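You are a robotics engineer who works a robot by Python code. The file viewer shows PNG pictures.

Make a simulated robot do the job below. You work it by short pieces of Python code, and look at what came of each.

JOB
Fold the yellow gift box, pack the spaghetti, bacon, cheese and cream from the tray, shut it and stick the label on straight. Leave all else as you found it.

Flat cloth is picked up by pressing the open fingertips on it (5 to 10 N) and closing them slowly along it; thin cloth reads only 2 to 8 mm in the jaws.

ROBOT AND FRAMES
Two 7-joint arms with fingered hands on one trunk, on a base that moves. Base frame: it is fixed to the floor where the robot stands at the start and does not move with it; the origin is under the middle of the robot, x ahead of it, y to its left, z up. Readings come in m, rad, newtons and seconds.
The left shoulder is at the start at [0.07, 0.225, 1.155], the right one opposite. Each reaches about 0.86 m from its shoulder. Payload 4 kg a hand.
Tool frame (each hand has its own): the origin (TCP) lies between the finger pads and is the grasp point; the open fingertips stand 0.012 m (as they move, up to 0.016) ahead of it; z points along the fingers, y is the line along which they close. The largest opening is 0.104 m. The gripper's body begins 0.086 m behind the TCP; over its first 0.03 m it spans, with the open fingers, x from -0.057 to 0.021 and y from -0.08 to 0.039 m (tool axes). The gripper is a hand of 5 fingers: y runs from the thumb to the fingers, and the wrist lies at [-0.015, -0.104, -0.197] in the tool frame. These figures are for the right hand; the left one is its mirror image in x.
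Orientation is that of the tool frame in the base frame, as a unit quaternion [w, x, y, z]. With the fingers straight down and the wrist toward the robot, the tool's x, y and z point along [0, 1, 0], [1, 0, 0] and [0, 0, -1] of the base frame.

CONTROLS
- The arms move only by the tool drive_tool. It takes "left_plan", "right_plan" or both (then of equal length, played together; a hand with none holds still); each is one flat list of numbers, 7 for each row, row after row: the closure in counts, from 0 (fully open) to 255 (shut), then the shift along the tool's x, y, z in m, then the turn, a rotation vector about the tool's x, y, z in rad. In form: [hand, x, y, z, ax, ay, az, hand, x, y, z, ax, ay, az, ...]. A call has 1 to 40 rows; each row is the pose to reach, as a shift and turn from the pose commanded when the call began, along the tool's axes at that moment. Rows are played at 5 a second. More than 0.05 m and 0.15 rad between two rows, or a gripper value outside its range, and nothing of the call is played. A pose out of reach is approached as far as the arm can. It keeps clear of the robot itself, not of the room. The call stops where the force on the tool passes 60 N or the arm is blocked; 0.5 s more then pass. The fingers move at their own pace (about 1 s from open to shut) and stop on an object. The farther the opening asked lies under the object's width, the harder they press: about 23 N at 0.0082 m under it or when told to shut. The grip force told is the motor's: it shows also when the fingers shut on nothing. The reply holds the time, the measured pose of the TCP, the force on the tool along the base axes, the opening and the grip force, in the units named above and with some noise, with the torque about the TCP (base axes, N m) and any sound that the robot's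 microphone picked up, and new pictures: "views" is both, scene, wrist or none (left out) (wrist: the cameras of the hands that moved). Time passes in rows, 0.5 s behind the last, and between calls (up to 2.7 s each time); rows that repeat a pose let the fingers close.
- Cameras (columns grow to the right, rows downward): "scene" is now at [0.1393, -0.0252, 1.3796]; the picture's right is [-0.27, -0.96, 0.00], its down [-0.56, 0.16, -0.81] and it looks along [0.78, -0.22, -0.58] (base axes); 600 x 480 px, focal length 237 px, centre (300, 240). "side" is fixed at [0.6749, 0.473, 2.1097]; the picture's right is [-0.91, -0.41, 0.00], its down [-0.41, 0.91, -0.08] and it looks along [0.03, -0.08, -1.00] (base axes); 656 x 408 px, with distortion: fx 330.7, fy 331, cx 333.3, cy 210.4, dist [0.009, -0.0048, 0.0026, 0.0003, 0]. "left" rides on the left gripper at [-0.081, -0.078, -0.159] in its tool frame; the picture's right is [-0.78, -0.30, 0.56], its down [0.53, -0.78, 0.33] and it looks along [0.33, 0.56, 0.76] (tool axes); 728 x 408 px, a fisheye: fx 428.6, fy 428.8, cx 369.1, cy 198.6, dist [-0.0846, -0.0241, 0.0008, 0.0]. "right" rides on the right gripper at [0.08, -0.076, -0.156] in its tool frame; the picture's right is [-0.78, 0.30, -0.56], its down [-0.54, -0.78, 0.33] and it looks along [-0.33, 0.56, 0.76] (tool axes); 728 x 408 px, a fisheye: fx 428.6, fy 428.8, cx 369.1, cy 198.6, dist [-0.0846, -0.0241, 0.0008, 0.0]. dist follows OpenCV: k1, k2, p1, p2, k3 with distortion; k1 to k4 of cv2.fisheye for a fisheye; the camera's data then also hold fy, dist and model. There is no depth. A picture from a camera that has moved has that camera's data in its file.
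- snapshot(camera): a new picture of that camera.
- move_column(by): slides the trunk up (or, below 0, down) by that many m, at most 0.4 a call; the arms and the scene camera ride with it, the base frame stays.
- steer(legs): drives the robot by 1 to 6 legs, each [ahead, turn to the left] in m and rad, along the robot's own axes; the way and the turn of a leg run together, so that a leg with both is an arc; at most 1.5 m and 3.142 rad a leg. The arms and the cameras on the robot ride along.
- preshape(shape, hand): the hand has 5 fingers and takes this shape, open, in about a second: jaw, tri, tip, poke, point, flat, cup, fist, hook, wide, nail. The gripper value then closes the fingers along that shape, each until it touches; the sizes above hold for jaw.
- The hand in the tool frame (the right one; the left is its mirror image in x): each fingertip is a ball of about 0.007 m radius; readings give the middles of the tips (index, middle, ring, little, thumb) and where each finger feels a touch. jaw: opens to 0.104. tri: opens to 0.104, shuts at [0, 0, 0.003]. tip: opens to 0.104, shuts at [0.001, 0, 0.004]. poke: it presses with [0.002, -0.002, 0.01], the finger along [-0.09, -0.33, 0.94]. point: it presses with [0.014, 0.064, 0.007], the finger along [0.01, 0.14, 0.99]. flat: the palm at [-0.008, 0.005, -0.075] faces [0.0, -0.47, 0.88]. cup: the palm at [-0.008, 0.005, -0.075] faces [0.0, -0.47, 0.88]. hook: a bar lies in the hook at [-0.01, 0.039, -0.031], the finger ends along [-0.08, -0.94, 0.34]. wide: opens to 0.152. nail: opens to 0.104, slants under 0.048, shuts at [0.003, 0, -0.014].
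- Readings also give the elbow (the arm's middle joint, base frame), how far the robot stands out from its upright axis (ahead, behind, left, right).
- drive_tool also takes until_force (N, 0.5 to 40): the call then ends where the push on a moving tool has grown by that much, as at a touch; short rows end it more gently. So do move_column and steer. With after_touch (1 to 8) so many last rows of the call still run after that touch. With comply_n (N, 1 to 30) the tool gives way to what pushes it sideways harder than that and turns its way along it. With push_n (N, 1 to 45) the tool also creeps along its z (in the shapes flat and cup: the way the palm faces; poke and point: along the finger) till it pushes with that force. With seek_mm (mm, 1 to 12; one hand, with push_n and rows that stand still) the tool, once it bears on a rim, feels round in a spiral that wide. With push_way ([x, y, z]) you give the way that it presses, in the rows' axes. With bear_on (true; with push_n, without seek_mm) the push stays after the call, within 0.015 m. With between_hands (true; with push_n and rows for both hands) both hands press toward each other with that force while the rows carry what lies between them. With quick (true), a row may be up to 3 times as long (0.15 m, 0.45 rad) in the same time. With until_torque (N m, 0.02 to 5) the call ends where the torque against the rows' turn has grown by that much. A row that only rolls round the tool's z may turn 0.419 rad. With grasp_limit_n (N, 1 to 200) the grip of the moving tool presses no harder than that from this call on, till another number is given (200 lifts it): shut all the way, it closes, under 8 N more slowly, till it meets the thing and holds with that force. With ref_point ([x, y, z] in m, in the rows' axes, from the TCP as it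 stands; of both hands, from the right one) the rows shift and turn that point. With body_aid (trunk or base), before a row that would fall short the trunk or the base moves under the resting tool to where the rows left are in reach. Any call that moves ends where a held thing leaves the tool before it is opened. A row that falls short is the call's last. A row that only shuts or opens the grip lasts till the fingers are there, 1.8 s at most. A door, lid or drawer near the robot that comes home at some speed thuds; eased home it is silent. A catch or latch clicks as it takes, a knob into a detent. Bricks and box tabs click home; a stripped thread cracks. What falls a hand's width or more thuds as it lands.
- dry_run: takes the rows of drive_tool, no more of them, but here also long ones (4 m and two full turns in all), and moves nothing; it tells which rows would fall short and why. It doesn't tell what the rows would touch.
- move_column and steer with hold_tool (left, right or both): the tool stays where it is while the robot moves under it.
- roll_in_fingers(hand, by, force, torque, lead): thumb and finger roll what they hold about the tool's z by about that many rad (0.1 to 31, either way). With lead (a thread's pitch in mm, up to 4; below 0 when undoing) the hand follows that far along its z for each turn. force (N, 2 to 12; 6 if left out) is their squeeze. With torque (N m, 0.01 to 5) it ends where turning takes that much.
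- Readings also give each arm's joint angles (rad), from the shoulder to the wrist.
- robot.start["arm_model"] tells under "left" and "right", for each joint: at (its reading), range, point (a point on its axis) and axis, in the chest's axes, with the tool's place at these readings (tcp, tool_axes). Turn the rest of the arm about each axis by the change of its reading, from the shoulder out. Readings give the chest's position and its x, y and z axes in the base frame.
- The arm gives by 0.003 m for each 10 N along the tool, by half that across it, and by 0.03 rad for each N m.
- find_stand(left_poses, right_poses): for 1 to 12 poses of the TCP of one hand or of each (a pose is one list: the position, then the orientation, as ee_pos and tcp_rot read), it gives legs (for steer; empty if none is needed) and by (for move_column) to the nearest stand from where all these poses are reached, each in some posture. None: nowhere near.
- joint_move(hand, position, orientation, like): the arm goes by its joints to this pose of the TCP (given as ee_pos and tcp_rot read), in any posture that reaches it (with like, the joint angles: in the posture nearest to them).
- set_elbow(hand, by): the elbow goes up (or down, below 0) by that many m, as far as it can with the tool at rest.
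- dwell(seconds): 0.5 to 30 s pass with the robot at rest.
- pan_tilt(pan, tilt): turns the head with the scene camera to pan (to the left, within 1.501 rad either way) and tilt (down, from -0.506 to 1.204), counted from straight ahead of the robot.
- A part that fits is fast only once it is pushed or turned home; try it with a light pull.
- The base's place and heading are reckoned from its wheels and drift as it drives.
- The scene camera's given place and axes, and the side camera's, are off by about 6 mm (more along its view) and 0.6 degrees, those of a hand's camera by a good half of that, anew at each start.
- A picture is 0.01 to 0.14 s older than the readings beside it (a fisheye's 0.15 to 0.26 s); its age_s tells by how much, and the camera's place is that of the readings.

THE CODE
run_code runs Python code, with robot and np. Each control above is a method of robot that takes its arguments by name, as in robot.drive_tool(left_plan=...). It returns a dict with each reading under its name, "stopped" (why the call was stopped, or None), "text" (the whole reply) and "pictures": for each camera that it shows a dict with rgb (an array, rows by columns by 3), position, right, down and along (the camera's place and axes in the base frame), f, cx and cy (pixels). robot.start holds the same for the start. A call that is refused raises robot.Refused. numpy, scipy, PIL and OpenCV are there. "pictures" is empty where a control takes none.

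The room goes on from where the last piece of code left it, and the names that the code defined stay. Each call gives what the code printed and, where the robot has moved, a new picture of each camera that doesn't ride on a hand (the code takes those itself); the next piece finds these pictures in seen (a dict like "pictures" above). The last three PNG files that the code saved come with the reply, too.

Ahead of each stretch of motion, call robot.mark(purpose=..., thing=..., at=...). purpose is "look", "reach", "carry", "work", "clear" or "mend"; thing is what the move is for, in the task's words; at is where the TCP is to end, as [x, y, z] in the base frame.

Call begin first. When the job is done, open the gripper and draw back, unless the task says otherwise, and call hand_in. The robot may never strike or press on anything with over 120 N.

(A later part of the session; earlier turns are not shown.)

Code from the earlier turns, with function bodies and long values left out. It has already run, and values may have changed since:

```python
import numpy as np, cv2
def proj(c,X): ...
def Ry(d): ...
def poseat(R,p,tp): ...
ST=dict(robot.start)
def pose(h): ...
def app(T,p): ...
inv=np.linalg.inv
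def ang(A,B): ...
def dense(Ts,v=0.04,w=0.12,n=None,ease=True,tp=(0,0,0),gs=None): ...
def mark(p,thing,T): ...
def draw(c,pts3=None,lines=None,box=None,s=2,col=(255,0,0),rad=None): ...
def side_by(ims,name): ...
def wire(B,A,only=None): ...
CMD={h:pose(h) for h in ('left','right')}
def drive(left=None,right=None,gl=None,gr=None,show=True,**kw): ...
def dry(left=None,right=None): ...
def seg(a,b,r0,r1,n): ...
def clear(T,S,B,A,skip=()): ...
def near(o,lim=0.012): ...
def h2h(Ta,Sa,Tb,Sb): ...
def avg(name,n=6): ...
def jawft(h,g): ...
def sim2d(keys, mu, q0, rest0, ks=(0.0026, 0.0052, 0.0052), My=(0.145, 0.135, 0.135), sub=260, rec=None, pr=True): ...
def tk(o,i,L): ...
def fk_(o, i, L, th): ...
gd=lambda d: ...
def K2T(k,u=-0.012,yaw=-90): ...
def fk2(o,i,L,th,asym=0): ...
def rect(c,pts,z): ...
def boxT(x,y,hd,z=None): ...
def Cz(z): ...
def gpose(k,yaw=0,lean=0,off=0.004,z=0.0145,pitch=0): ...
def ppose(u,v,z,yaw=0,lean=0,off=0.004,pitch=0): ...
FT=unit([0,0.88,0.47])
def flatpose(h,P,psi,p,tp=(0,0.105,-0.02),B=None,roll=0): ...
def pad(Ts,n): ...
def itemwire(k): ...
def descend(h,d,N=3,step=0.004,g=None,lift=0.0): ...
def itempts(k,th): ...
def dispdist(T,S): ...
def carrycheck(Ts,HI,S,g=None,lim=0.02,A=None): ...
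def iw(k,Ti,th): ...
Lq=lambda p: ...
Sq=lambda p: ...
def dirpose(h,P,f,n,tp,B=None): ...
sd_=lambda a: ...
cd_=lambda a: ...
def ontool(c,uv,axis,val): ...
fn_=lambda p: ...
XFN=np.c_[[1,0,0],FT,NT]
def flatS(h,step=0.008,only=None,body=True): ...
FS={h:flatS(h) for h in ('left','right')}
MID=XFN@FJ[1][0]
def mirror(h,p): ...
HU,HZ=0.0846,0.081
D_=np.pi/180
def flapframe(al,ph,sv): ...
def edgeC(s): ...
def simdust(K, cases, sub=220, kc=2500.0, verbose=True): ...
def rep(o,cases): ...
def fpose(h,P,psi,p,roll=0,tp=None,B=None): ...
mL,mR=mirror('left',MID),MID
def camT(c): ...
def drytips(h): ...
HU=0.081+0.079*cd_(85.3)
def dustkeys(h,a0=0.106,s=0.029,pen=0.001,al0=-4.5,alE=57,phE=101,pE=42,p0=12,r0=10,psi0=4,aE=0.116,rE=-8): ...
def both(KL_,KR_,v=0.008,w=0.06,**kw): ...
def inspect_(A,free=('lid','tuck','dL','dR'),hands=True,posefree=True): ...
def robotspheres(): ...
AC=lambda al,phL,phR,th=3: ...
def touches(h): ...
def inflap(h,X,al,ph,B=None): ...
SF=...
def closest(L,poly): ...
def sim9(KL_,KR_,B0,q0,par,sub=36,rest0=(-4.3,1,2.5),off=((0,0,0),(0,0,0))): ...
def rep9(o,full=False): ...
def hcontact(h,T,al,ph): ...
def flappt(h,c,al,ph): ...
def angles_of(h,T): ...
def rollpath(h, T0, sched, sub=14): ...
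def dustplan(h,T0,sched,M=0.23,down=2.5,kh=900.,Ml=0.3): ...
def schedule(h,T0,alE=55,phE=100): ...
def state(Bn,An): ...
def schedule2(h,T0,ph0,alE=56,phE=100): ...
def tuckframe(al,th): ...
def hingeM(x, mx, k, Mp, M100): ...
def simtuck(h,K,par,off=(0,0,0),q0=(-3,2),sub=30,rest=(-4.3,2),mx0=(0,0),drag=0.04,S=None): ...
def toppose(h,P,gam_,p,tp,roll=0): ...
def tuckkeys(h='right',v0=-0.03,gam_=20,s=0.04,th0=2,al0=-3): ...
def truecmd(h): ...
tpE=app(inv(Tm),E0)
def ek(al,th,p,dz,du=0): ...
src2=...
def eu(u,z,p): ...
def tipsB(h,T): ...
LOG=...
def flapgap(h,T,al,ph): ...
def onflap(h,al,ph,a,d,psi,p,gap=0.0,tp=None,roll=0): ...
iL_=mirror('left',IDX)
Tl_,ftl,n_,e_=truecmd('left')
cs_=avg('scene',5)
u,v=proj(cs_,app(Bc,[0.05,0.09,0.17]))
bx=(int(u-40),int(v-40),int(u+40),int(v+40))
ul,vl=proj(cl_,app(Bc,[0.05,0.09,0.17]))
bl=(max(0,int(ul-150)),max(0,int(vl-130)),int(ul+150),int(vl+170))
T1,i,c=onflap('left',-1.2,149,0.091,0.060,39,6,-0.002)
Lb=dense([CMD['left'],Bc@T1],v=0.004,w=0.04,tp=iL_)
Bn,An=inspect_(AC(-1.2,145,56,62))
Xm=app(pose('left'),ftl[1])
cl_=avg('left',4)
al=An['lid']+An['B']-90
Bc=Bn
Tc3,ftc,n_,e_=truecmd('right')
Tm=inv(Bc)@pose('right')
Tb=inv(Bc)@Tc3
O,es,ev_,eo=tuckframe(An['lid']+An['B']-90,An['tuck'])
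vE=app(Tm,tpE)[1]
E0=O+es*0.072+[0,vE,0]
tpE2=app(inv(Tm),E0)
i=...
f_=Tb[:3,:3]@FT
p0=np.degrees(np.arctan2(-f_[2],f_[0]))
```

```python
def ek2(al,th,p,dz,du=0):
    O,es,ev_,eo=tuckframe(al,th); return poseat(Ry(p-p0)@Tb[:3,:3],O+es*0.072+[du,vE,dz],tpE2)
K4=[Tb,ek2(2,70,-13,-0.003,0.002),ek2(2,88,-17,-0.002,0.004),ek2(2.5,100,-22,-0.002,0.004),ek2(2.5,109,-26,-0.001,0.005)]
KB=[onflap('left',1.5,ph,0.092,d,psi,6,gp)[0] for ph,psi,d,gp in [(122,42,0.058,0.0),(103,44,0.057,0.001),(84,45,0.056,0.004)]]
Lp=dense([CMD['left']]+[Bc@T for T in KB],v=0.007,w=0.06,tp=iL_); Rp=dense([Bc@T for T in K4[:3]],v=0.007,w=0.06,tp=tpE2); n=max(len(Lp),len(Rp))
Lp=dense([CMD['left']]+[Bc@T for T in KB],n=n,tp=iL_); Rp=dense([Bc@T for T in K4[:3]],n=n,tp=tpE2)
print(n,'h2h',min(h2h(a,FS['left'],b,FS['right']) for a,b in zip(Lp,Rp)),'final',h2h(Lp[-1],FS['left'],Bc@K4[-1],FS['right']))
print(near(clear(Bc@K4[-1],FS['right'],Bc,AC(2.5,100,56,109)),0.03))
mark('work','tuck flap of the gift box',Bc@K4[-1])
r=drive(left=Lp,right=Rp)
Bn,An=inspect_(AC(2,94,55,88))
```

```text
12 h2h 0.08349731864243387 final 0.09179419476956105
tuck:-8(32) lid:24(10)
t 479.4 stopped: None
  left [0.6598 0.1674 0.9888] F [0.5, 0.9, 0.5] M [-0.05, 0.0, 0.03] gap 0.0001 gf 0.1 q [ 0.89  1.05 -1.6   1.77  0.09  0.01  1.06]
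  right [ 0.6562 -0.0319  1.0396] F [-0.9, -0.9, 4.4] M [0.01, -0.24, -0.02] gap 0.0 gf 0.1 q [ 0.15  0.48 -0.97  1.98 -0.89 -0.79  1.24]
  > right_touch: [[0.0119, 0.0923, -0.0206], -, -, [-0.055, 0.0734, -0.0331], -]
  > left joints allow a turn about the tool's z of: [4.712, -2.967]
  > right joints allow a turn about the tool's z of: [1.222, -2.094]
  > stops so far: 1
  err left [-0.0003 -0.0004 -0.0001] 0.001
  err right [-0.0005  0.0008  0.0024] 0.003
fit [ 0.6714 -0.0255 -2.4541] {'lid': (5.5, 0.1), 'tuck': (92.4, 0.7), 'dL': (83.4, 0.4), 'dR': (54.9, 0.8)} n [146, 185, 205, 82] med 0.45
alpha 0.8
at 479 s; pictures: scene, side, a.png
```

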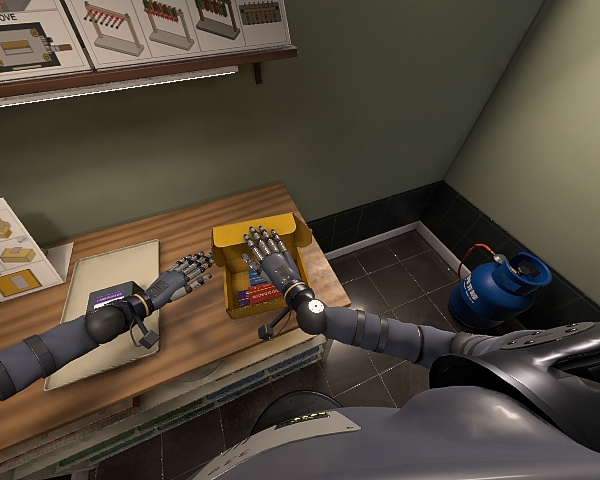

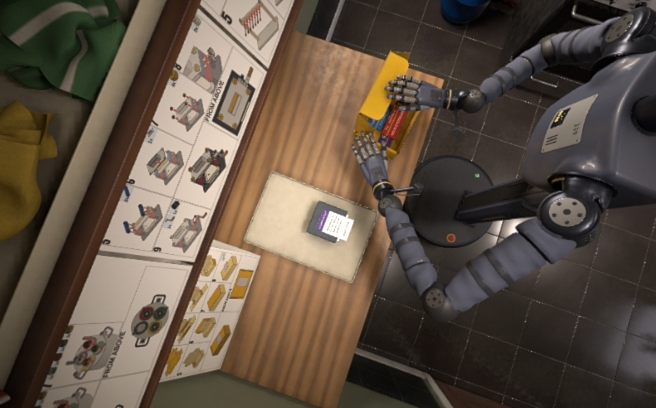

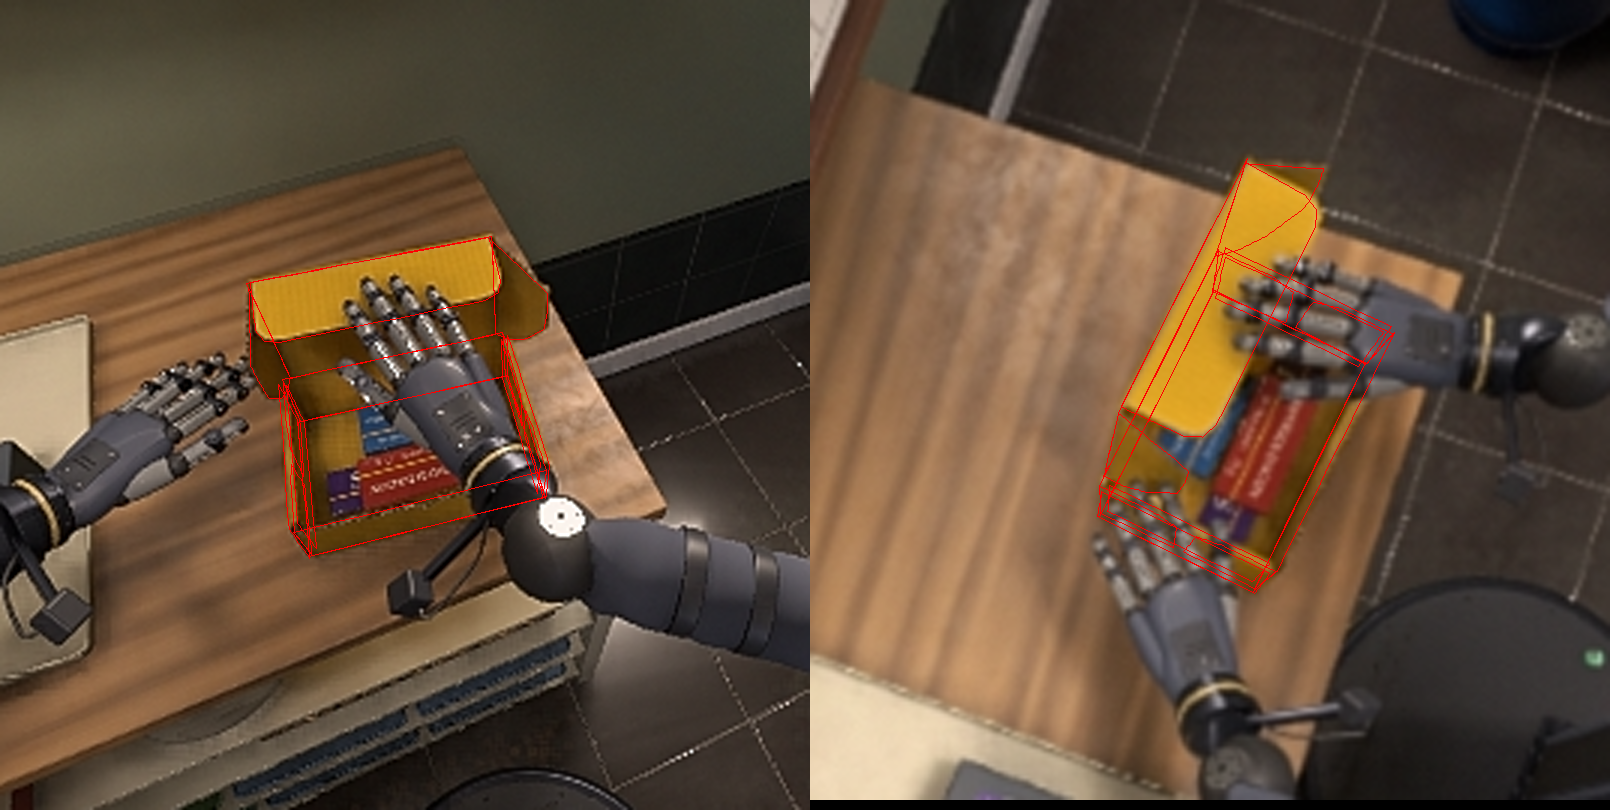

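```python
Bc=Bn; al=0.8
KG=[]
for ph,psi,d,gp in [(84,44,0.056,0.003),(100,42,0.057,0.0),(120,38,0.058,-0.001),(140,34,0.058,-0.001),(160,31,0.058,-0.0025)]:
    T,i,c=onflap('left',al,ph,0.082,d,psi,6,gp,tp=MID); KG.append(T)
    print(ph,'finger',i,c.round(3),'mid',app(T,mL).round(3),near(clear(Bc@T,FS['left'],Bc,AC(al,ph,55,92),skip=('dL',)),0.03),'h2h %.3f'%h2h(Bc@T,FS['left'],CMD['right'],FS['right']))
Tn=inv(Bc)@CMD['left']; print('now mid',app(Tn,mL).round(3))
Lp=dense([CMD['left']]+[Bc@T for T in KG],v=0.008,w=0.06,tp=mL)
for T in Lp:
    Tb_=inv(Bc)@T; ph=next((p_ for p_ in np.arange(83,175,1.0) if flapgap('left',Tb_,al,p_)[0]>-0.0002),None); g,i,c=flapgap('left',Tb_,al,ph)
    print(app(Tb_,mL).round(3),ph,i,c.round(3),'gap %.4f'%g)
r=dry(left=Lp)
```

```text
84 finger 0 [0.086 0.069 0.002] mid [0.032 0.135 0.162]  h2h 0.097
100 finger 1 [0.082 0.057 0.002] mid [0.029 0.112 0.162]  h2h 0.078
120 finger 1 [0.082 0.058 0.002] mid [0.032 0.091 0.162]  h2h 0.061
140 finger 1 [0.082 0.058 0.002] mid [0.043 0.074 0.162] lid:29(21) h2h 0.046
160 finger 1 [0.082 0.058 0.002] mid [0.061 0.062 0.163] lid:13(21) h2h 0.041
now mid [0.054 0.14  0.169]
[0.049 0.14  0.168] 83.0 0 [0.09  0.062 0.002] gap 0.0021
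[0.042 0.139 0.165] 83.0 0 [0.088 0.069 0.002] gap 0.0001
[0.036 0.137 0.163] 83.0 0 [0.086 0.069 0.002] gap 0.0007
[0.032 0.135 0.162] 83.0 0 [0.086 0.069 0.002] gap 0.0028
[0.03  0.13  0.162] 83.0 1 [0.082 0.058 0.002] gap 0.0008
[0.029 0.123 0.162] 90.0 1 [0.082 0.057 0.002] gap 0.0001
[0.029 0.115 0.162] 98.0 1 [0.082 0.057 0.002] gap 0.0002
[0.029 0.108 0.162] 105.0 1 [0.082 0.057 0.002] gap 0.0008
[0.03  0.102 0.162] 111.0 1 [0.082 0.057 0.002] gap 0.0006
[0.031 0.096 0.162] 117.0 1 [0.082 0.057 0.002] gap 0.0006
[0.033 0.09  0.162] 123.0 1 [0.082 0.058 0.002] gap 0.0008
[0.035 0.085 0.162] 129.0 1 [0.082 0.058 0.002] gap 0.0006
[0.039 0.079 0.162] 135.0 1 [0.082 0.058 0.002] gap 0.0001
[0.044 0.074 0.162] 142.0 1 [0.082 0.058 0.002] gap 0.0006
[0.048 0.07  0.162] 148.0 1 [0.082 0.058 0.002] gap 0.0000
[0.054 0.065 0.163] 155.0 1 [0.082 0.058 0.002] gap -0.0000
[0.059 0.063 0.163] 161.0 1 [0.082 0.058 0.002] gap 0.0008
[0.061 0.062 0.163] 163.0 1 [0.082 0.058 0.002] gap 0.0005
dry: every row is in reach
left fingertips at the last pose, as now bent (base frame): [[0.714, 0.022, 1.041], [0.735, 0.034, 1.04], [0.739, 0.058, 1.042], [0.731, 0.09, 1.043], [0.66, 0.023, 1.051]]
at 479 s; pictures: scene, side
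```

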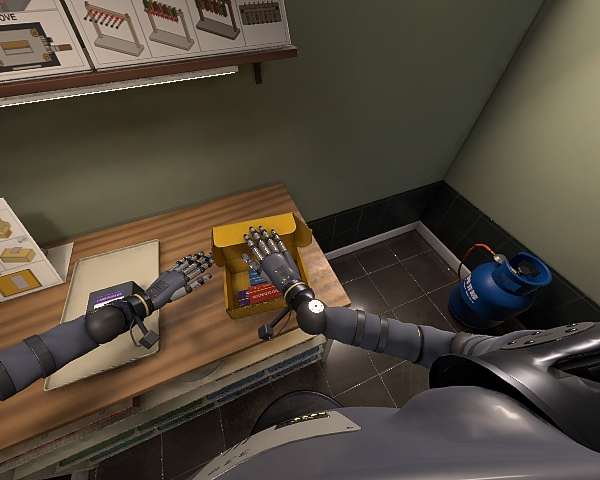

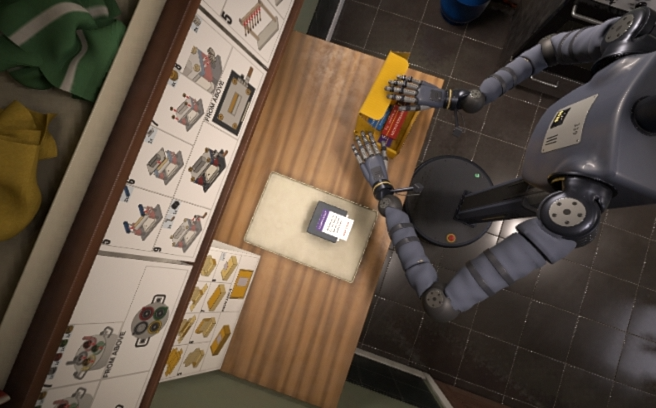

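```python
mark('work','left dust flap of the gift box',Lp[-1])
r=drive(left=Lp+[Lp[-1]])
Bn,An=inspect_(AC(0,157,55,92))
Tl_,ftl,n_,e_=truecmd('left')
Xm=app(pose('left'),ftl[1]); al=An['lid']+An['B']-90
for ph in range(148,168,4): print(ph,inflap('left',Xm,al,ph,Bn).round(4))
for i,t in touches('left'): print(i,inflap('left',app(pose('left'),t),al,157,Bn).round(4))
cl_=avg('left',4)
draw(cl_,lines=sum([wire(Bn,AC(al,p_,56,62),only=('dL',)) for p_ in (145,160)],[]),s=2).save('l.png')
```

```text
t 483.6 stopped: None
  left [0.6533 0.0726 0.9827] F [-1.9, 0.9, 0.8] M [0.0, -0.05, 0.01] gap 0.0001 gf 0.1 q [ 0.57  0.79 -1.28  1.91 -0.09 -0.55  1.11]
  > left_touch: [-, [0.0144, 0.1131, -0.017], -, -, -]
  > right_touch: [[0.012, 0.0923, -0.0202], -, -, [-0.055, 0.0722, -0.0331], -]
  > left joints allow a turn about the tool's z of: [5.236, -2.269]
  > stops so far: 1
  err left [ 0.0008  0.0006 -0.0009] 0.005
fit [ 0.6702 -0.0259 -2.4894] {'lid': (5.2, 0.1), 'tuck': (94.6, 0.4), 'dL': (161.6, 13.3), 'dR': (54.7, 0.7)} n [120, 202, 129, 96] med 0.45
alpha 0.5
148 [ 0.0785  0.0569 -0.0062]
152 [ 0.0785  0.0572 -0.0022]
156 [0.0785 0.0572 0.0017]
160 [0.0785 0.0569 0.0057]
164 [0.0785 0.0564 0.0097]
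1 [ 0.0806  0.0526 -0.0059]
at 484 s; pictures: scene, side, a.png, l.png
```

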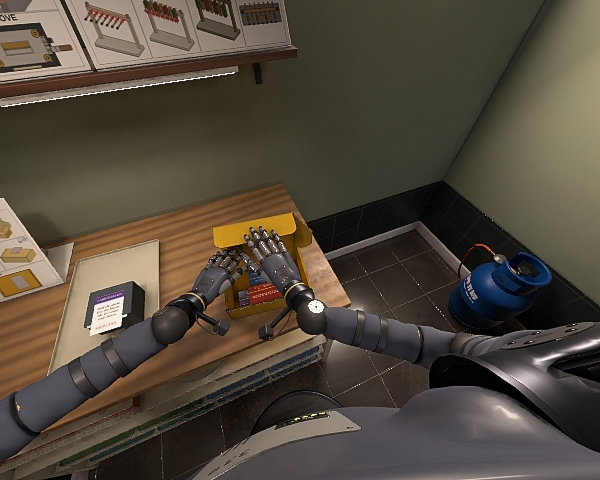

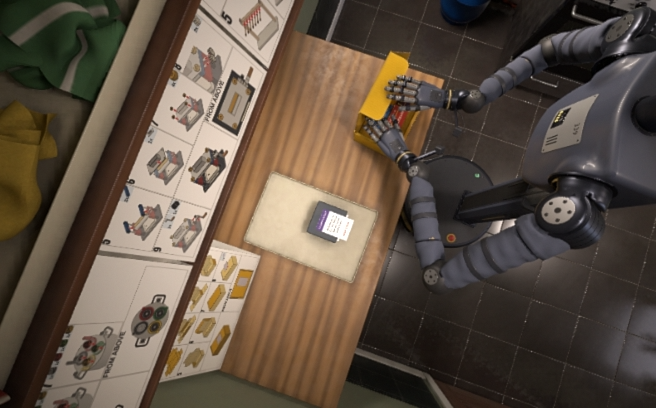

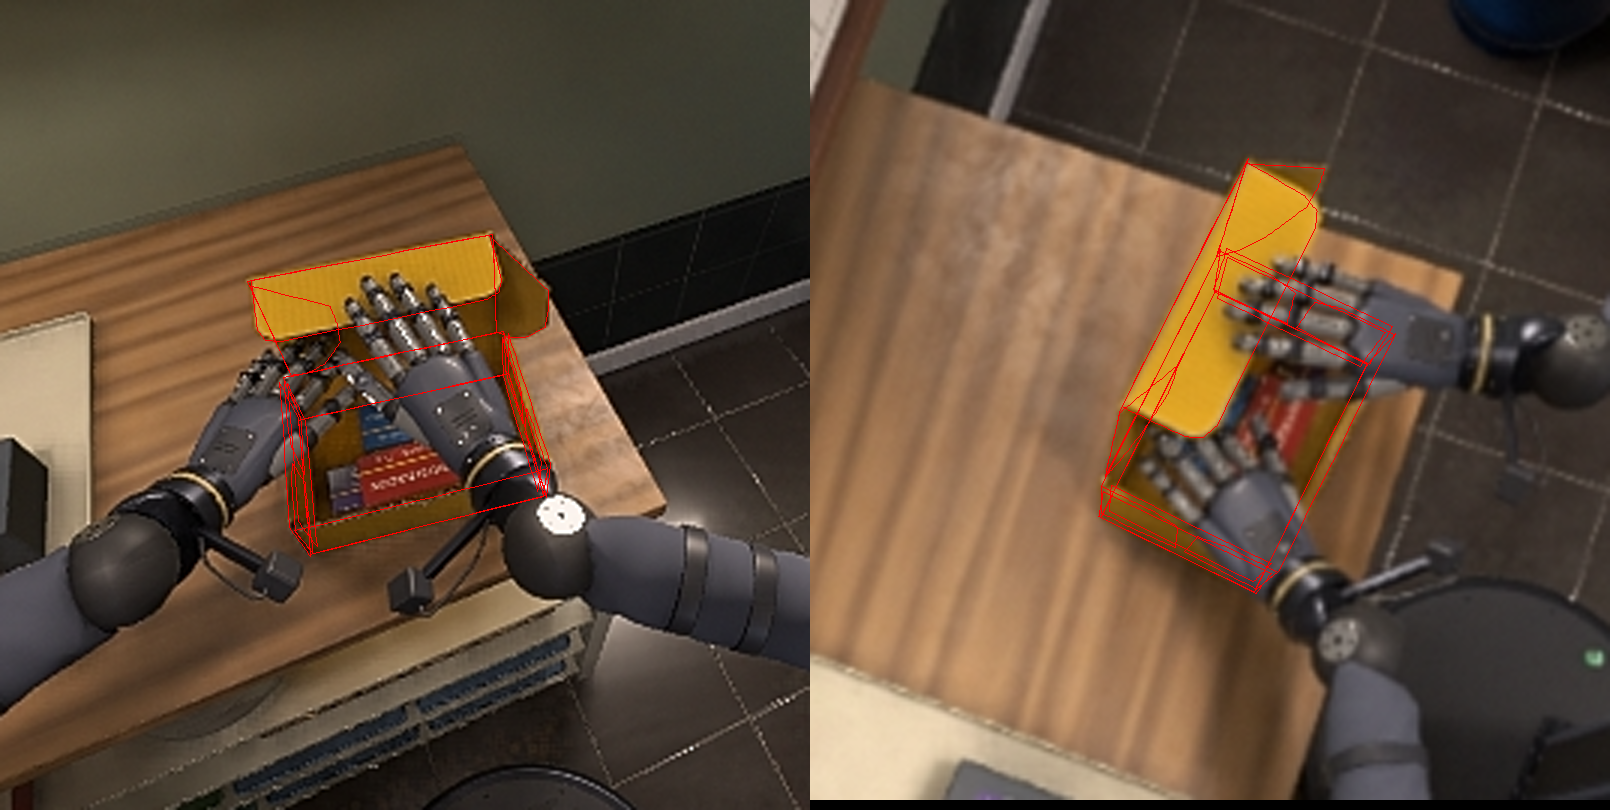

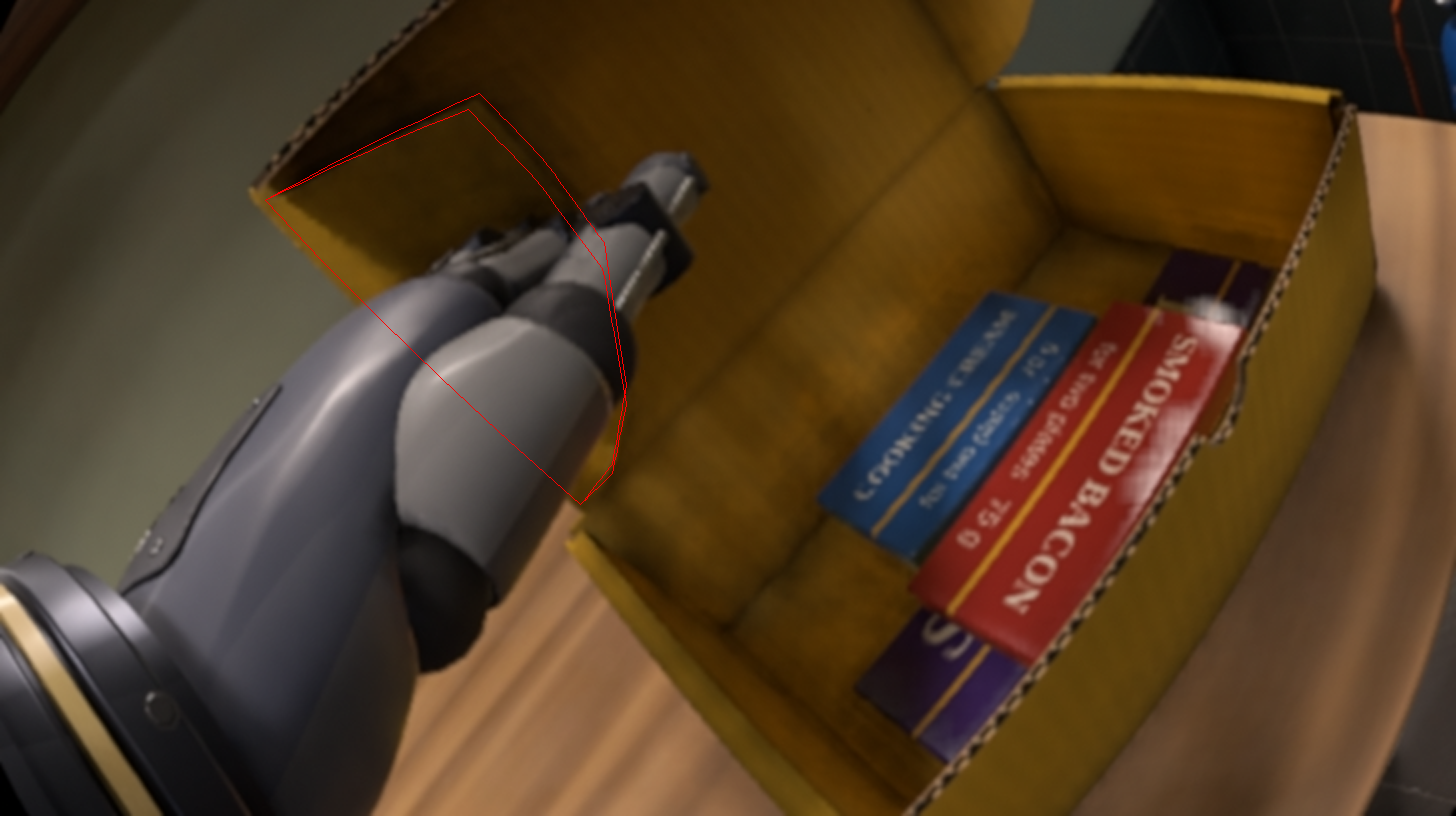

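```python
Bc=Bn
KBk=[KG[3],KG[2],onflap('left',0.8,102,0.084,0.057,38,6,0.003,tp=MID)[0],toppose('left',[0.012,0.128,0.172],34,6,MID)]
Lp=dense([CMD['left']]+[Bc@T for T in KBk],v=0.011,w=0.06,tp=mL); print(len(Lp))
mark('clear','left dust flap of the gift box',Lp[-1])
r=drive(left=Lp)
Bn,An=inspect_(AC(0.5,95,55,93))
```

```text
11
t 486.3 stopped: None
  left [0.61   0.1429 0.9933] F [-0.2, 0.7, 0.1] M [0.02, 0.01, 0.01] gap 0.0001 gf 0.0 q [ 0.45  1.05 -1.21  2.04 -0.11 -0.37  1.12]
  > right_touch: [[0.0118, 0.0791, -0.0287], -, -, -, -]
  > left joints allow a turn about the tool's z of: [4.887, -2.269]
  > stops so far: 1
  err left [ 0.0025 -0.0011  0.0006] 0.003
fit [ 0.6719 -0.0253 -2.2079] {'lid': (6.0, 0.1), 'tuck': (92.6, 0.4), 'dL': (89.4, 0.4), 'dR': (54.6, 0.7)} n [145, 211, 219, 103] med 0.82
alpha 1.3
at 486 s; pictures: scene, side, a.png
```

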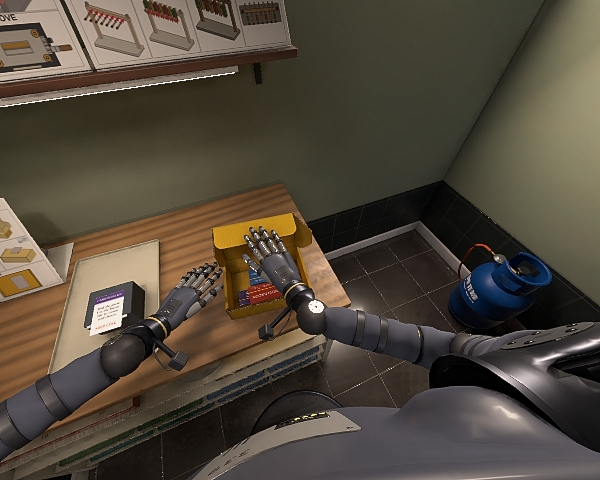

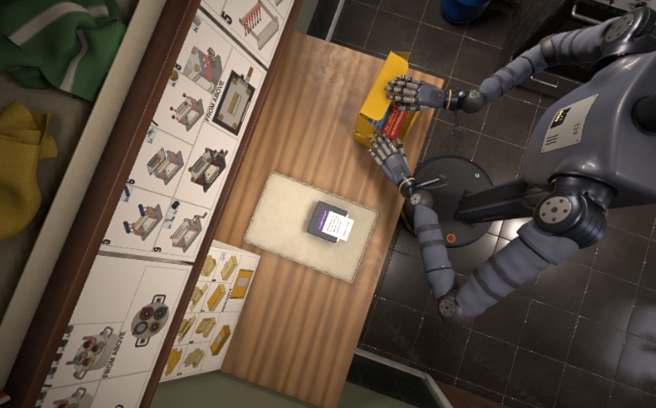

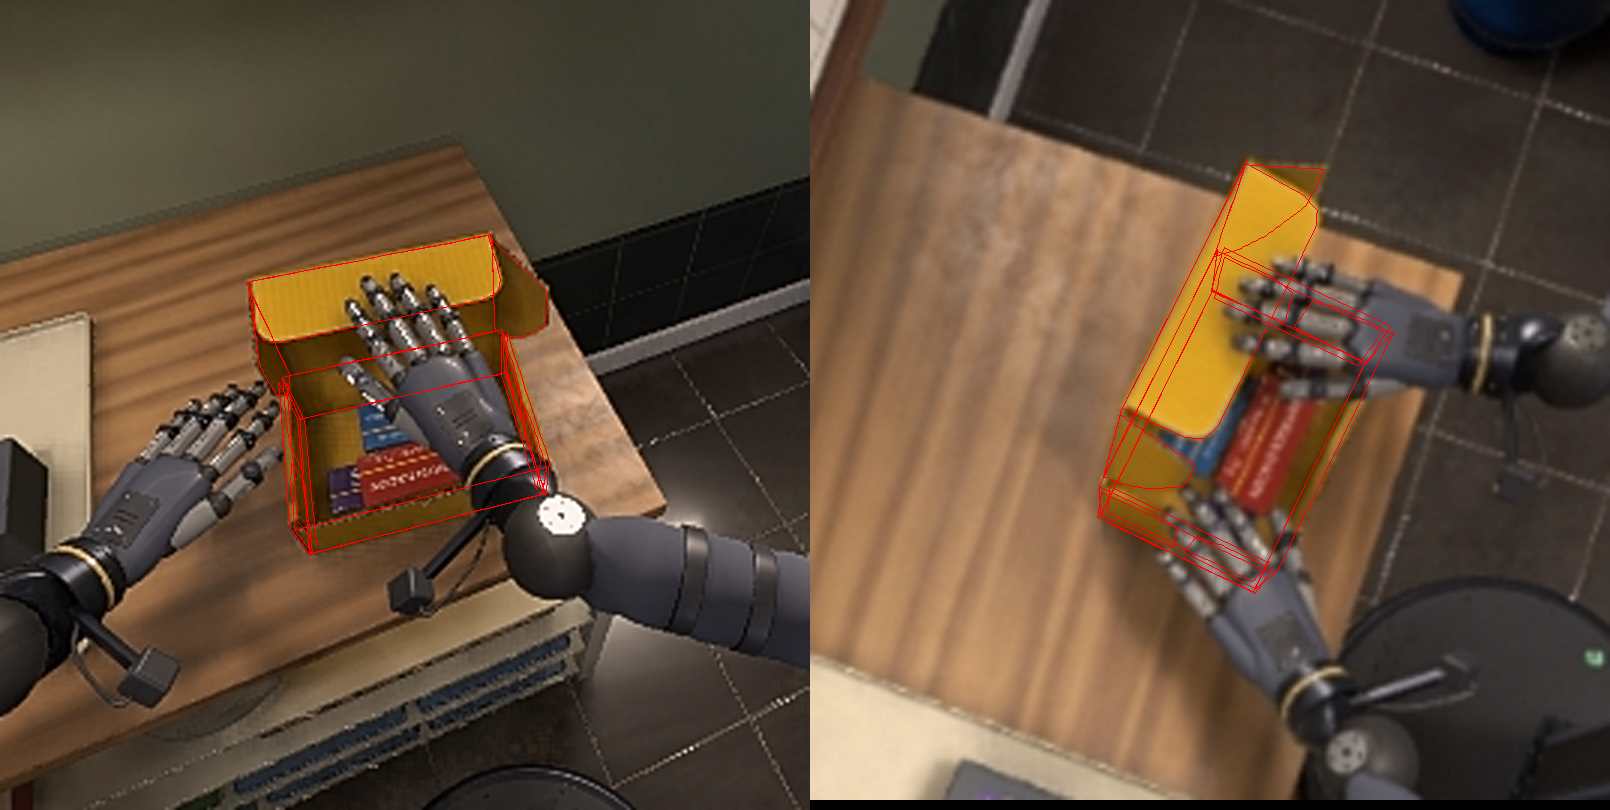

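```python
Bc=Bn
cl_=avg('left',6); cr_=avg('right',6); cs_=avg('scene',6)
g=lambda c:{**c,'rgb':np.clip((c['rgb']/255.)**0.6*255,0,255).astype(np.uint8)}
draw(g(cl_),s=2).save('l.png'); draw(g(cr_),s=2).save('r.png')
u,v=proj(cs_,app(Bc,[0.05,0.114,0.12])); bx=(int(u-35),int(v-45),int(u+35),int(v+35))
side_by([draw(g(cs_),box=bx,s=10),draw(g(cs_),lines=wire(Bc,An),box=bx,s=10)],'a.png')
print(app(inv(Bc),np.array(cl_['position'])),app(inv(Bc),np.array(cr_['position'])))
```

```text
[-0.2201  0.1756  0.2302] [-0.2077  0.0191  0.2122]
at 486 s; pictures: l.png, r.png, a.png
```

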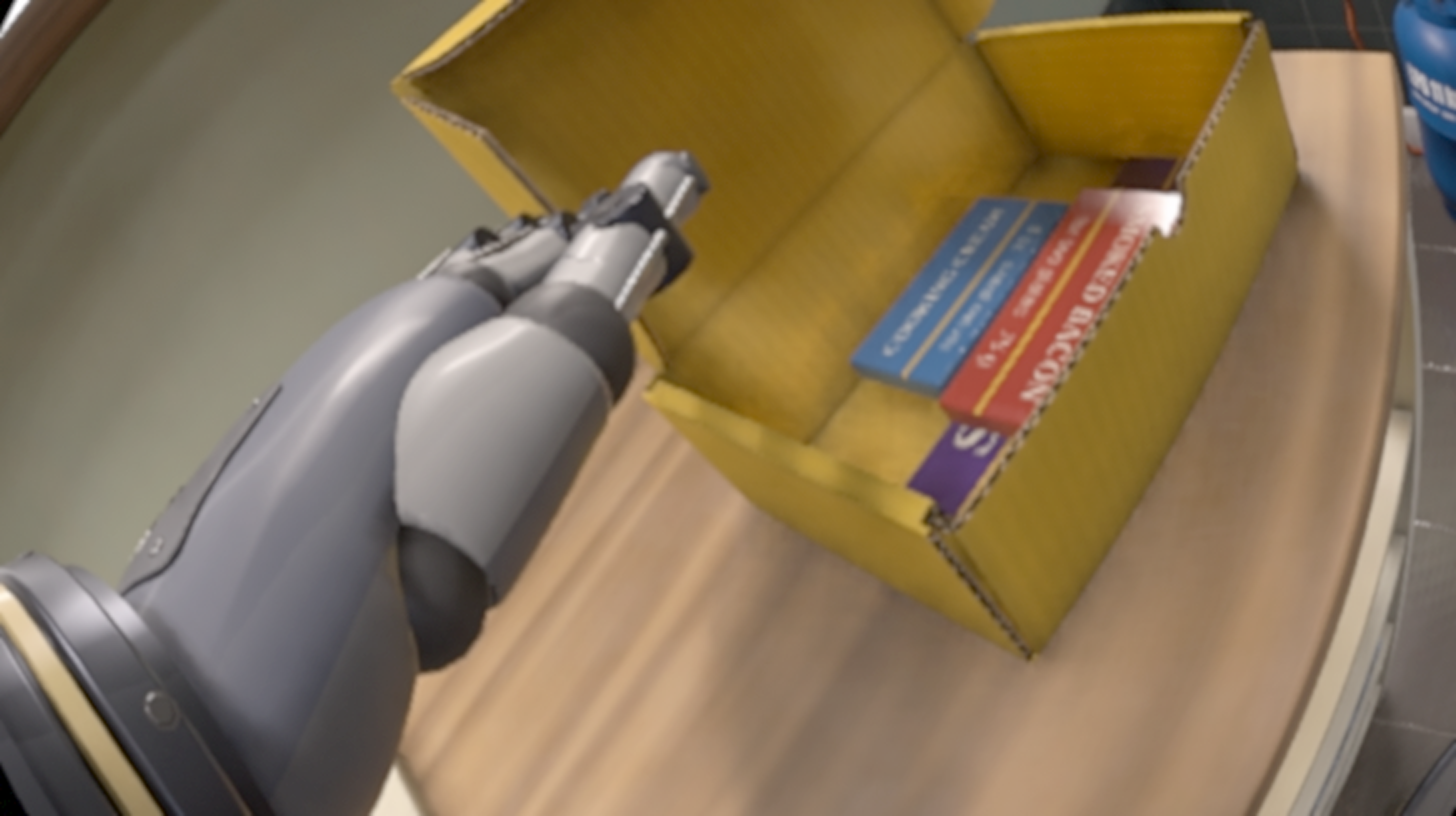

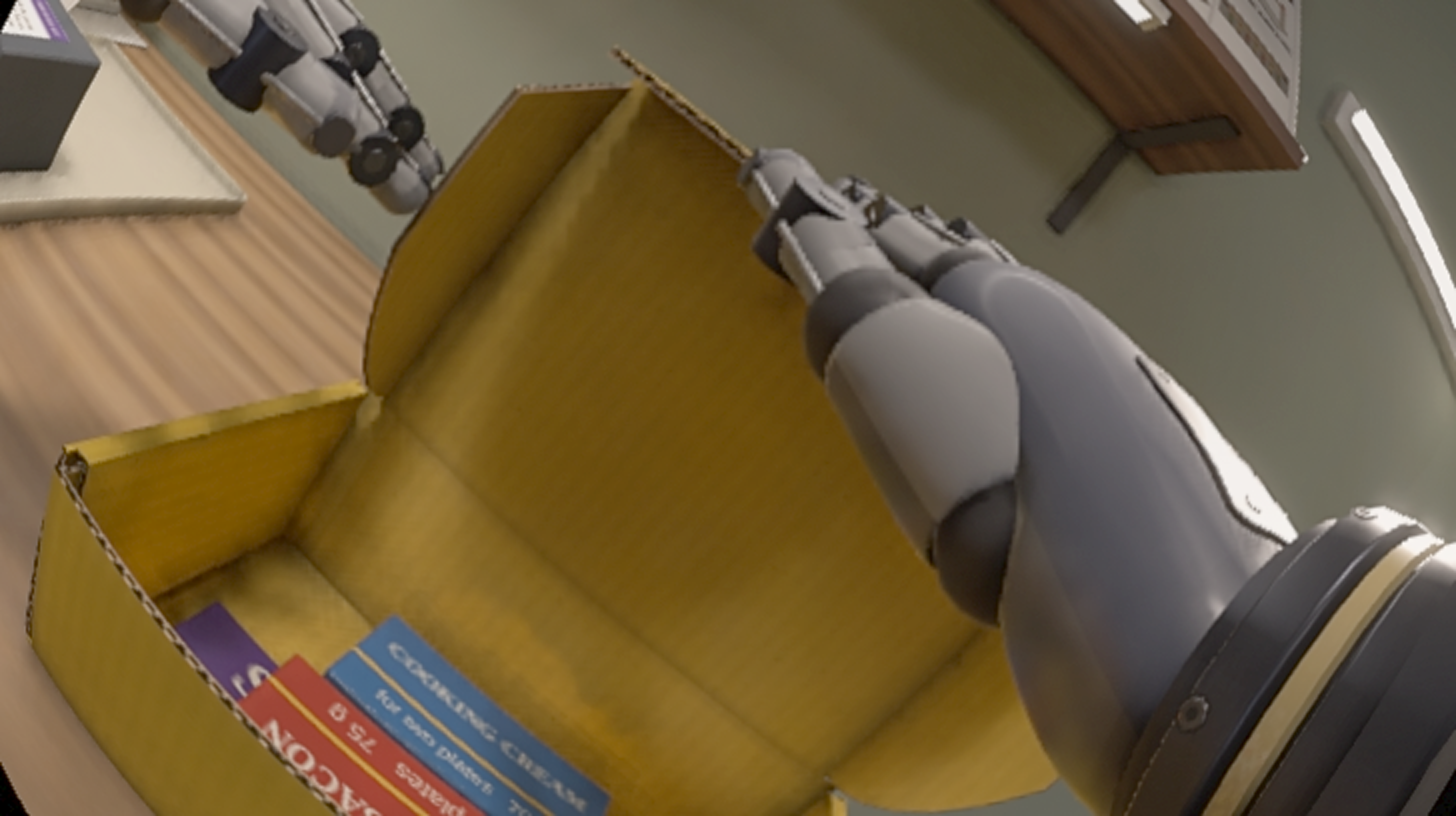

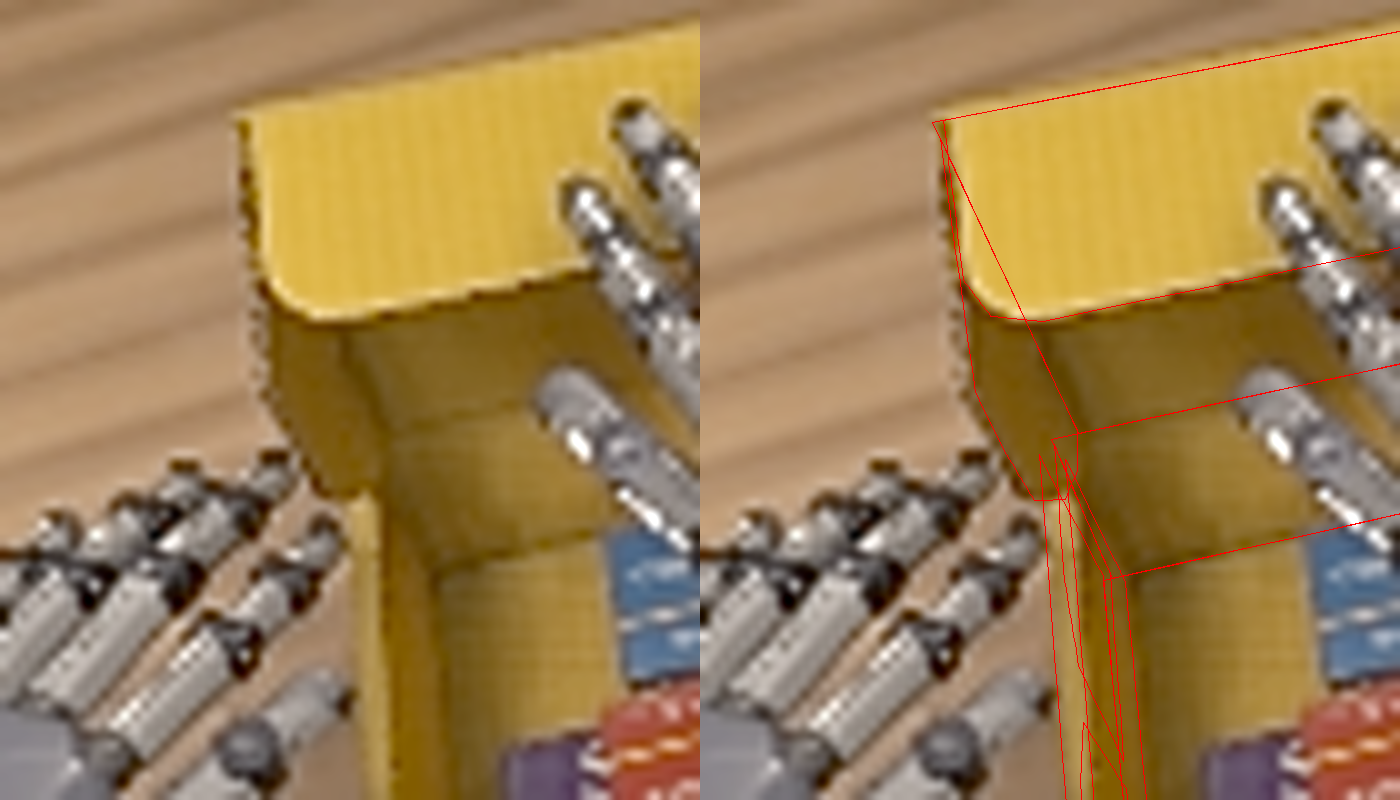

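```python
src3=src2.replace('def simtuck2','def simtuck3').replace('S=SF[h] if S is None else S;','S=SF[h] if S is None else S; G=len(S); ft=np.zeros((G,3));').replace('.reshape(5,-1,3)','.reshape(G,-1,3)').replace('I=np.arange(5)','I=np.arange(G)').replace('J=np.zeros((5,3,5))','J=np.zeros((G,3,5))')
exec(src3)
Sl=SF['left']; grp=[Sl[i,:25] for i in range(5)]+[Sl[i,25:] for i in range(5)]
pal=FS['left'][49:61] if False else None
print((mirror('left',FS['left'][:,:3]) @XFN if False else (FS['left'][:,:3]*[-1,1,1])@XFN).round(3)[40:].tolist(), FS['left'][40:,3].round(3).tolist())
print(((Sl[1,::7,:3]*[-1,1,1])@XFN).round(4),Sl[1,::7,3].round(4))
```

```text
[[0.037, 0.02, -0.068], [0.034, 0.011, -0.068], [0.032, 0.002, -0.068], [0.031, -0.007, -0.068], [0.029, -0.016, -0.068], [0.027, -0.025, -0.068], [0.024, -0.033, -0.068], [0.021, -0.041, -0.069], [0.018, -0.048, -0.069], [0.015, -0.056, -0.069], [0.012, -0.064, -0.07], [0.01, -0.072, -0.07], [0.004, -0.027, -0.085], [0.003, -0.047, -0.086], [0.001, -0.067, -0.086], [-0.0, -0.087, -0.087], [-0.017, -0.027, -0.085], [-0.016, -0.047, -0.086], [-0.016, -0.067, -0.086], [-0.015, -0.087, -0.087], [-0.038, -0.027, -0.085], [-0.035, -0.047, -0.086], [-0.032, -0.067, -0.086], [-0.03, -0.087, -0.087], [-0.015, -0.111, -0.091], [-0.015, -0.135, -0.102], [-0.015, -0.16, -0.113], [-0.015, -0.185, -0.125], [0.082, -0.151, -0.107], [0.045, -0.148, -0.108]] [0.009, 0.009, 0.01, 0.01, 0.011, 0.012, 0.013, 0.013, 0.014, 0.015, 0.015, 0.016, 0.019, 0.02, 0.021, 0.022, 0.019, 0.02, 0.021, 0.022, 0.019, 0.02, 0.021, 0.022, 0.036, 0.04, 0.043, 0.047, 0.024, 0.012]
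[[-0.0098  0.0842 -0.068 ]
 [-0.0091  0.074  -0.0728]
 [-0.009   0.0639 -0.0756]
 [-0.009   0.0529 -0.0783]
 [-0.009   0.042  -0.081 ]
 [-0.0088  0.0316 -0.0814]
 [-0.0086  0.0204 -0.0819]
 [-0.0083  0.0092 -0.0824]] [0.007  0.0072 0.0074 0.0077 0.008  0.0082 0.0084 0.0087]
at 486 s; pictures: none, as the robot has not moved
```

```python
def line(a,b,r0,r1,n=25): return np.array(seg(a,b,r0,r1,n))
PALM=[line(XFN@[x,-0.027,-0.085],XFN@[-0.015+(x+0.017)*0.7,-0.087,-0.087],0.019,0.022) for x in (0.004,-0.017,-0.038)]
PALM=[np.c_[p[:,:3]*[-1,1,1],p[:,3]] for p in PALM]
GL=np.array(grp+PALM); print(GL.shape)
def ridge(al): return np.array([HU-0.158*sd_(al),0,HZ+0.158*cd_(al)])
def rk(al,p,dz=0,du=0,s=0.035,psi=14,v=-0.01): return toppose('left',ridge(al)+[du,v,dz+0.002],psi,p,edgeC(s))
def report(K,pars,offs,q0=(-4,48),mx0=(0,92*D_/D_),S=GL):
    for par in pars:
        for off in offs:
            global LOG; LOG=[]
            o,Fm=simtuck3('left',K,par,q0=q0,off=off,sub=25,mx0=(15,92),drag=0.0,S=S); L_=np.array(LOG)
            sl=abs(L_[:,2])/(4.2-L_[:,4])
            print('mu',par[0],'off',off,'Fm %.1f slide %.2f thmax %.0f'%(Fm,sl.max(),L_[:,1].max()),' '.join('(%.0f,%.0f|%.1f,%.1f|%d)'%(q[0],q[1],F[0],F[2],i) for q,F,i,c in o))
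PP=lambda mu:(mu,np.array([0.95,1.0]),np.array([0.38,0.38]),np.array([0.2,0.2]),1100.)
KC=[rk(-2,14,0.075,0.004),rk(-2,14,0.045,0.004),rk(0,14,0.018,0.002),rk(5,13,0.002),rk(12,11,-0.001),rk(20,9,-0.002),rk(30,6,-0.001),rk(41,3,0),rk(52,0,0)]
report(KC,[PP(0.5),PP(0.3)],[(0,0,0),(0,0,0.005),(0,0,-0.004)])
```

```text
(13, 25, 4)
mu 0.5 off (0, 0, 0) Fm 19.3 slide 0.39 thmax 81 (-8,57|0.6,-2.0|4) (-5,76|0.8,-2.6|4) (-0,80|0.4,-12.2|3) (7,75|1.6,-16.3|3) (15,69|3.5,-18.3|3) (27,61|5.9,-15.7|3) (42,57|0.8,-3.3|4) (53,50|0.5,-2.3|3)
mu 0.5 off (0, 0, 0.005) Fm 14.0 slide 0.37 thmax 80 (-6,51|0.4,-1.5|4) (-4,71|0.7,-2.3|4) (0,79|0.4,-6.7|3) (7,74|0.9,-10.9|3) (15,69|2.1,-13.0|3) (26,62|4.0,-12.6|3) (39,52|4.6,-9.0|3) (51,48|0.3,-2.3|3)
mu 0.5 off (0, 0, -0.004) Fm 20.2 slide 0.41 thmax 82 (-5,57|0.4,-1.7|4) (-7,82|1.0,-2.9|4) (1,80|0.6,-14.6|3) (9,75|2.1,-18.2|3) (17,69|4.3,-19.4|3) (28,61|7.4,-17.7|3) (44,58|0.9,-3.1|4) (55,50|0.3,-2.0|4)
mu 0.3 off (0, 0, 0) Fm 7.0 slide 0.12 thmax 79 (-4,53|0.3,-1.4|4) (0,71|0.3,-2.1|4) (5,79|0.5,-5.9|4) (13,77|0.4,-6.1|4) (21,71|0.6,-6.1|4) (31,65|0.6,-4.1|4) (42,57|0.3,-2.7|4) (53,50|0.2,-2.1|3)
mu 0.3 off (0, 0, 0.005) Fm 5.9 slide 0.07 thmax 77 (-3,47|-0.0,-0.7|4) (-0,68|0.2,-1.9|4) (4,76|0.2,-3.3|4) (11,74|0.1,-4.8|4) (19,68|0.1,-5.7|4) (29,63|0.1,-3.6|4) (40,55|0.2,-2.8|4) (51,48|-0.0,-2.1|3)
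mu 0.3 off (0, 0, -0.004) Fm 8.9 slide 0.17 thmax 81 (-3,55|0.2,-1.4|4) (-0,74|0.5,-2.3|4) (6,81|0.7,-7.4|4) (13,78|1.1,-8.7|4) (22,73|1.5,-7.7|4) (33,66|1.3,-4.8|4) (44,58|0.7,-2.9|4) (55,50|0.0,-1.8|4)
at 486 s; pictures: none, as the robot has not moved
```

```python
def tk(al,th,s,p,dn=0,psi=16,v=-0.015,ds=0):
    O,es,ev_,eo=tuckframe(al,th); return toppose('left',O+es*(s+ds)+eo*(0.0085+dn)+[0,v,0],psi,p,MID)
def report(K,pars,offs,q0=(-4,48),S=GL,mx0=(15,92)):
    for par in pars:
        for off in offs:
            global LOG; LOG=[]
            o,Fm=simtuck3('left',K,par,q0=q0,off=off,sub=25,mx0=mx0,drag=0.0,S=S); L_=np.array(LOG)
            sl=abs(L_[:,2])/(4.2-L_[:,4])
            print('mu',par[0],'off',off,'Fm %.1f slide %.2f thmax %.0f'%(Fm,sl.max(),L_[:,1].max()),' '.join('(%.0f,%.0f|%.1f,%.1f|%d s%.0f)'%(q[0],q[1],F[0],F[2],i,c[0]*1000) for q,F,i,c in o))
for s0 in (0.018,0.026):
    print('s0',s0)
    KC=[tk(-4,48,s0,38,0.02),tk(-4,48,s0,38,0.0),tk(2,62,s0,34,-0.002),tk(10,72,s0+0.001,30,-0.004),tk(20,76,s0+0.002,28,-0.005),tk(30,73,s0+0.003,26,-0.004),tk(41,68,s0+0.004,24,-0.003),tk(52,64,s0+0.005,22,-0.003)]
    report(KC,[PP(0.5),PP(0.3)],[(0,0,0),(0,0,0.006),(0.003,0,-0.003)])
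```

```text
s0 0.018
mu 0.5 off (0, 0, 0) Fm 4.8 slide 0.15 thmax 54 (-2,43|-0.2,-0.6|3 s36) (5,49|-0.6,-1.1|3 s35) (14,51|-0.7,-3.7|2 s15) (24,54|-0.1,-4.4|1 s12) (35,50|-0.6,-2.4|1 s11) (45,47|-0.8,-1.7|1 s14) (56,47|-0.4,-1.6|1 s16)
mu 0.5 off (0, 0, 0.006) Fm 3.4 slide 0.17 thmax 55 (-3,42|-0.2,-0.3|3 s42) (3,48|-0.6,-0.7|3 s42) (12,51|-0.9,-2.3|2 s22) (22,55|-0.8,-3.1|1 s19) (32,52|-1.0,-1.9|1 s18) (42,50|-0.8,-1.7|1 s20) (53,50|-0.4,-1.6|1 s21)
mu 0.5 off (0.003, 0, -0.003) Fm 7.1 slide 0.13 thmax 56 (-3,48|-0.1,-2.0|3 s35) (4,52|-0.5,-2.3|2 s14) (13,53|-0.2,-5.8|2 s13) (24,56|1.0,-6.8|1 s10) (35,52|0.9,-4.5|1 s9) (47,47|-0.2,-2.2|1 s9) (58,46|-0.4,-1.6|1 s10)
mu 0.3 off (0, 0, 0) Fm 4.7 slide 0.13 thmax 53 (-2,43|-0.2,-0.5|3 s35) (5,49|-0.7,-1.0|3 s35) (14,51|-0.8,-3.6|2 s15) (25,53|-0.2,-4.4|1 s12) (35,49|-0.7,-2.3|1 s11) (45,48|-0.5,-1.9|1 s14) (56,48|-0.1,-1.7|1 s16)
mu 0.3 off (0, 0, 0.006) Fm 3.3 slide 0.16 thmax 55 (-3,42|-0.2,-0.2|3 s42) (4,47|-0.6,-0.6|3 s41) (12,51|-1.0,-2.2|2 s22) (22,55|-0.9,-3.0|1 s18) (32,52|-0.9,-2.1|1 s18) (42,52|-0.5,-2.0|1 s21) (52,51|-0.1,-1.8|1 s22)
mu 0.3 off (0.003, 0, -0.003) Fm 5.3 slide 0.11 thmax 52 (-3,48|-0.1,-2.0|3 s35) (4,52|-0.6,-1.8|2 s13) (14,50|-0.7,-4.2|2 s10) (26,50|0.1,-4.9|1 s6) (36,46|-0.5,-2.7|1 s6) (47,45|-0.5,-1.9|1 s8) (58,45|-0.1,-1.7|1 s10)
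s0 0.026
mu 0.5 off (0, 0, 0) Fm 4.7 slide 0.12 thmax 61 (-2,44|-0.2,-0.5|3 s43) (5,51|-0.6,-1.3|3 s43) (14,58|-0.5,-3.8|1 s20) (24,61|0.1,-4.5|1 s19) (35,56|-0.1,-2.9|1 s19) (46,50|-0.6,-1.7|1 s20) (56,50|-0.3,-1.6|1 s23)
mu 0.5 off (0, 0, 0.006) Fm 3.4 slide 0.13 thmax 61 (-3,43|-0.1,-0.3|3 s50) (3,50|-0.5,-0.8|3 s49) (12,56|-0.7,-2.5|1 s27) (22,61|-0.6,-3.2|1 s26) (32,57|-0.7,-2.2|1 s25) (43,53|-0.7,-1.7|1 s27) (53,52|-0.3,-1.6|1 s28)
mu 0.5 off (0.003, 0, -0.003) Fm 6.3 slide 0.12 thmax 61 (-2,44|-0.2,-0.5|3 s39) (5,51|-0.6,-1.7|2 s19) (14,58|-0.2,-5.0|1 s16) (25,61|0.9,-6.0|1 s15) (36,56|0.8,-4.0|1 s14) (48,49|-0.4,-1.9|1 s14) (58,48|-0.3,-1.6|1 s16)
mu 0.3 off (0, 0, 0) Fm 4.6 slide 0.12 thmax 60 (-2,43|-0.2,-0.4|3 s43) (5,50|-0.6,-1.0|3 s42) (14,57|-0.6,-3.7|1 s20) (25,60|0.1,-4.4|1 s18) (35,55|-0.2,-2.7|1 s18) (46,51|-0.3,-1.9|1 s21) (56,51|-0.0,-1.7|1 s23)
mu 0.3 off (0, 0, 0.006) Fm 3.4 slide 0.12 thmax 60 (-3,42|-0.2,-0.2|3 s50) (4,49|-0.6,-0.7|3 s49) (12,56|-0.8,-2.4|2 s29) (22,60|-0.7,-3.2|1 s25) (32,56|-0.7,-2.2|1 s25) (42,55|-0.4,-2.0|1 s28) (52,54|-0.0,-1.8|1 s29)
mu 0.3 off (0.003, 0, -0.003) Fm 5.7 slide 0.11 thmax 56 (-2,43|-0.2,-0.4|3 s39) (5,50|-0.6,-1.3|3 s37) (15,53|-0.6,-4.3|1 s14) (26,56|0.6,-5.5|1 s12) (37,52|0.2,-3.3|1 s12) (48,48|-0.4,-1.9|1 s14) (58,48|-0.0,-1.7|1 s17)
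at 486 s; pictures: none, as the robot has not moved
```

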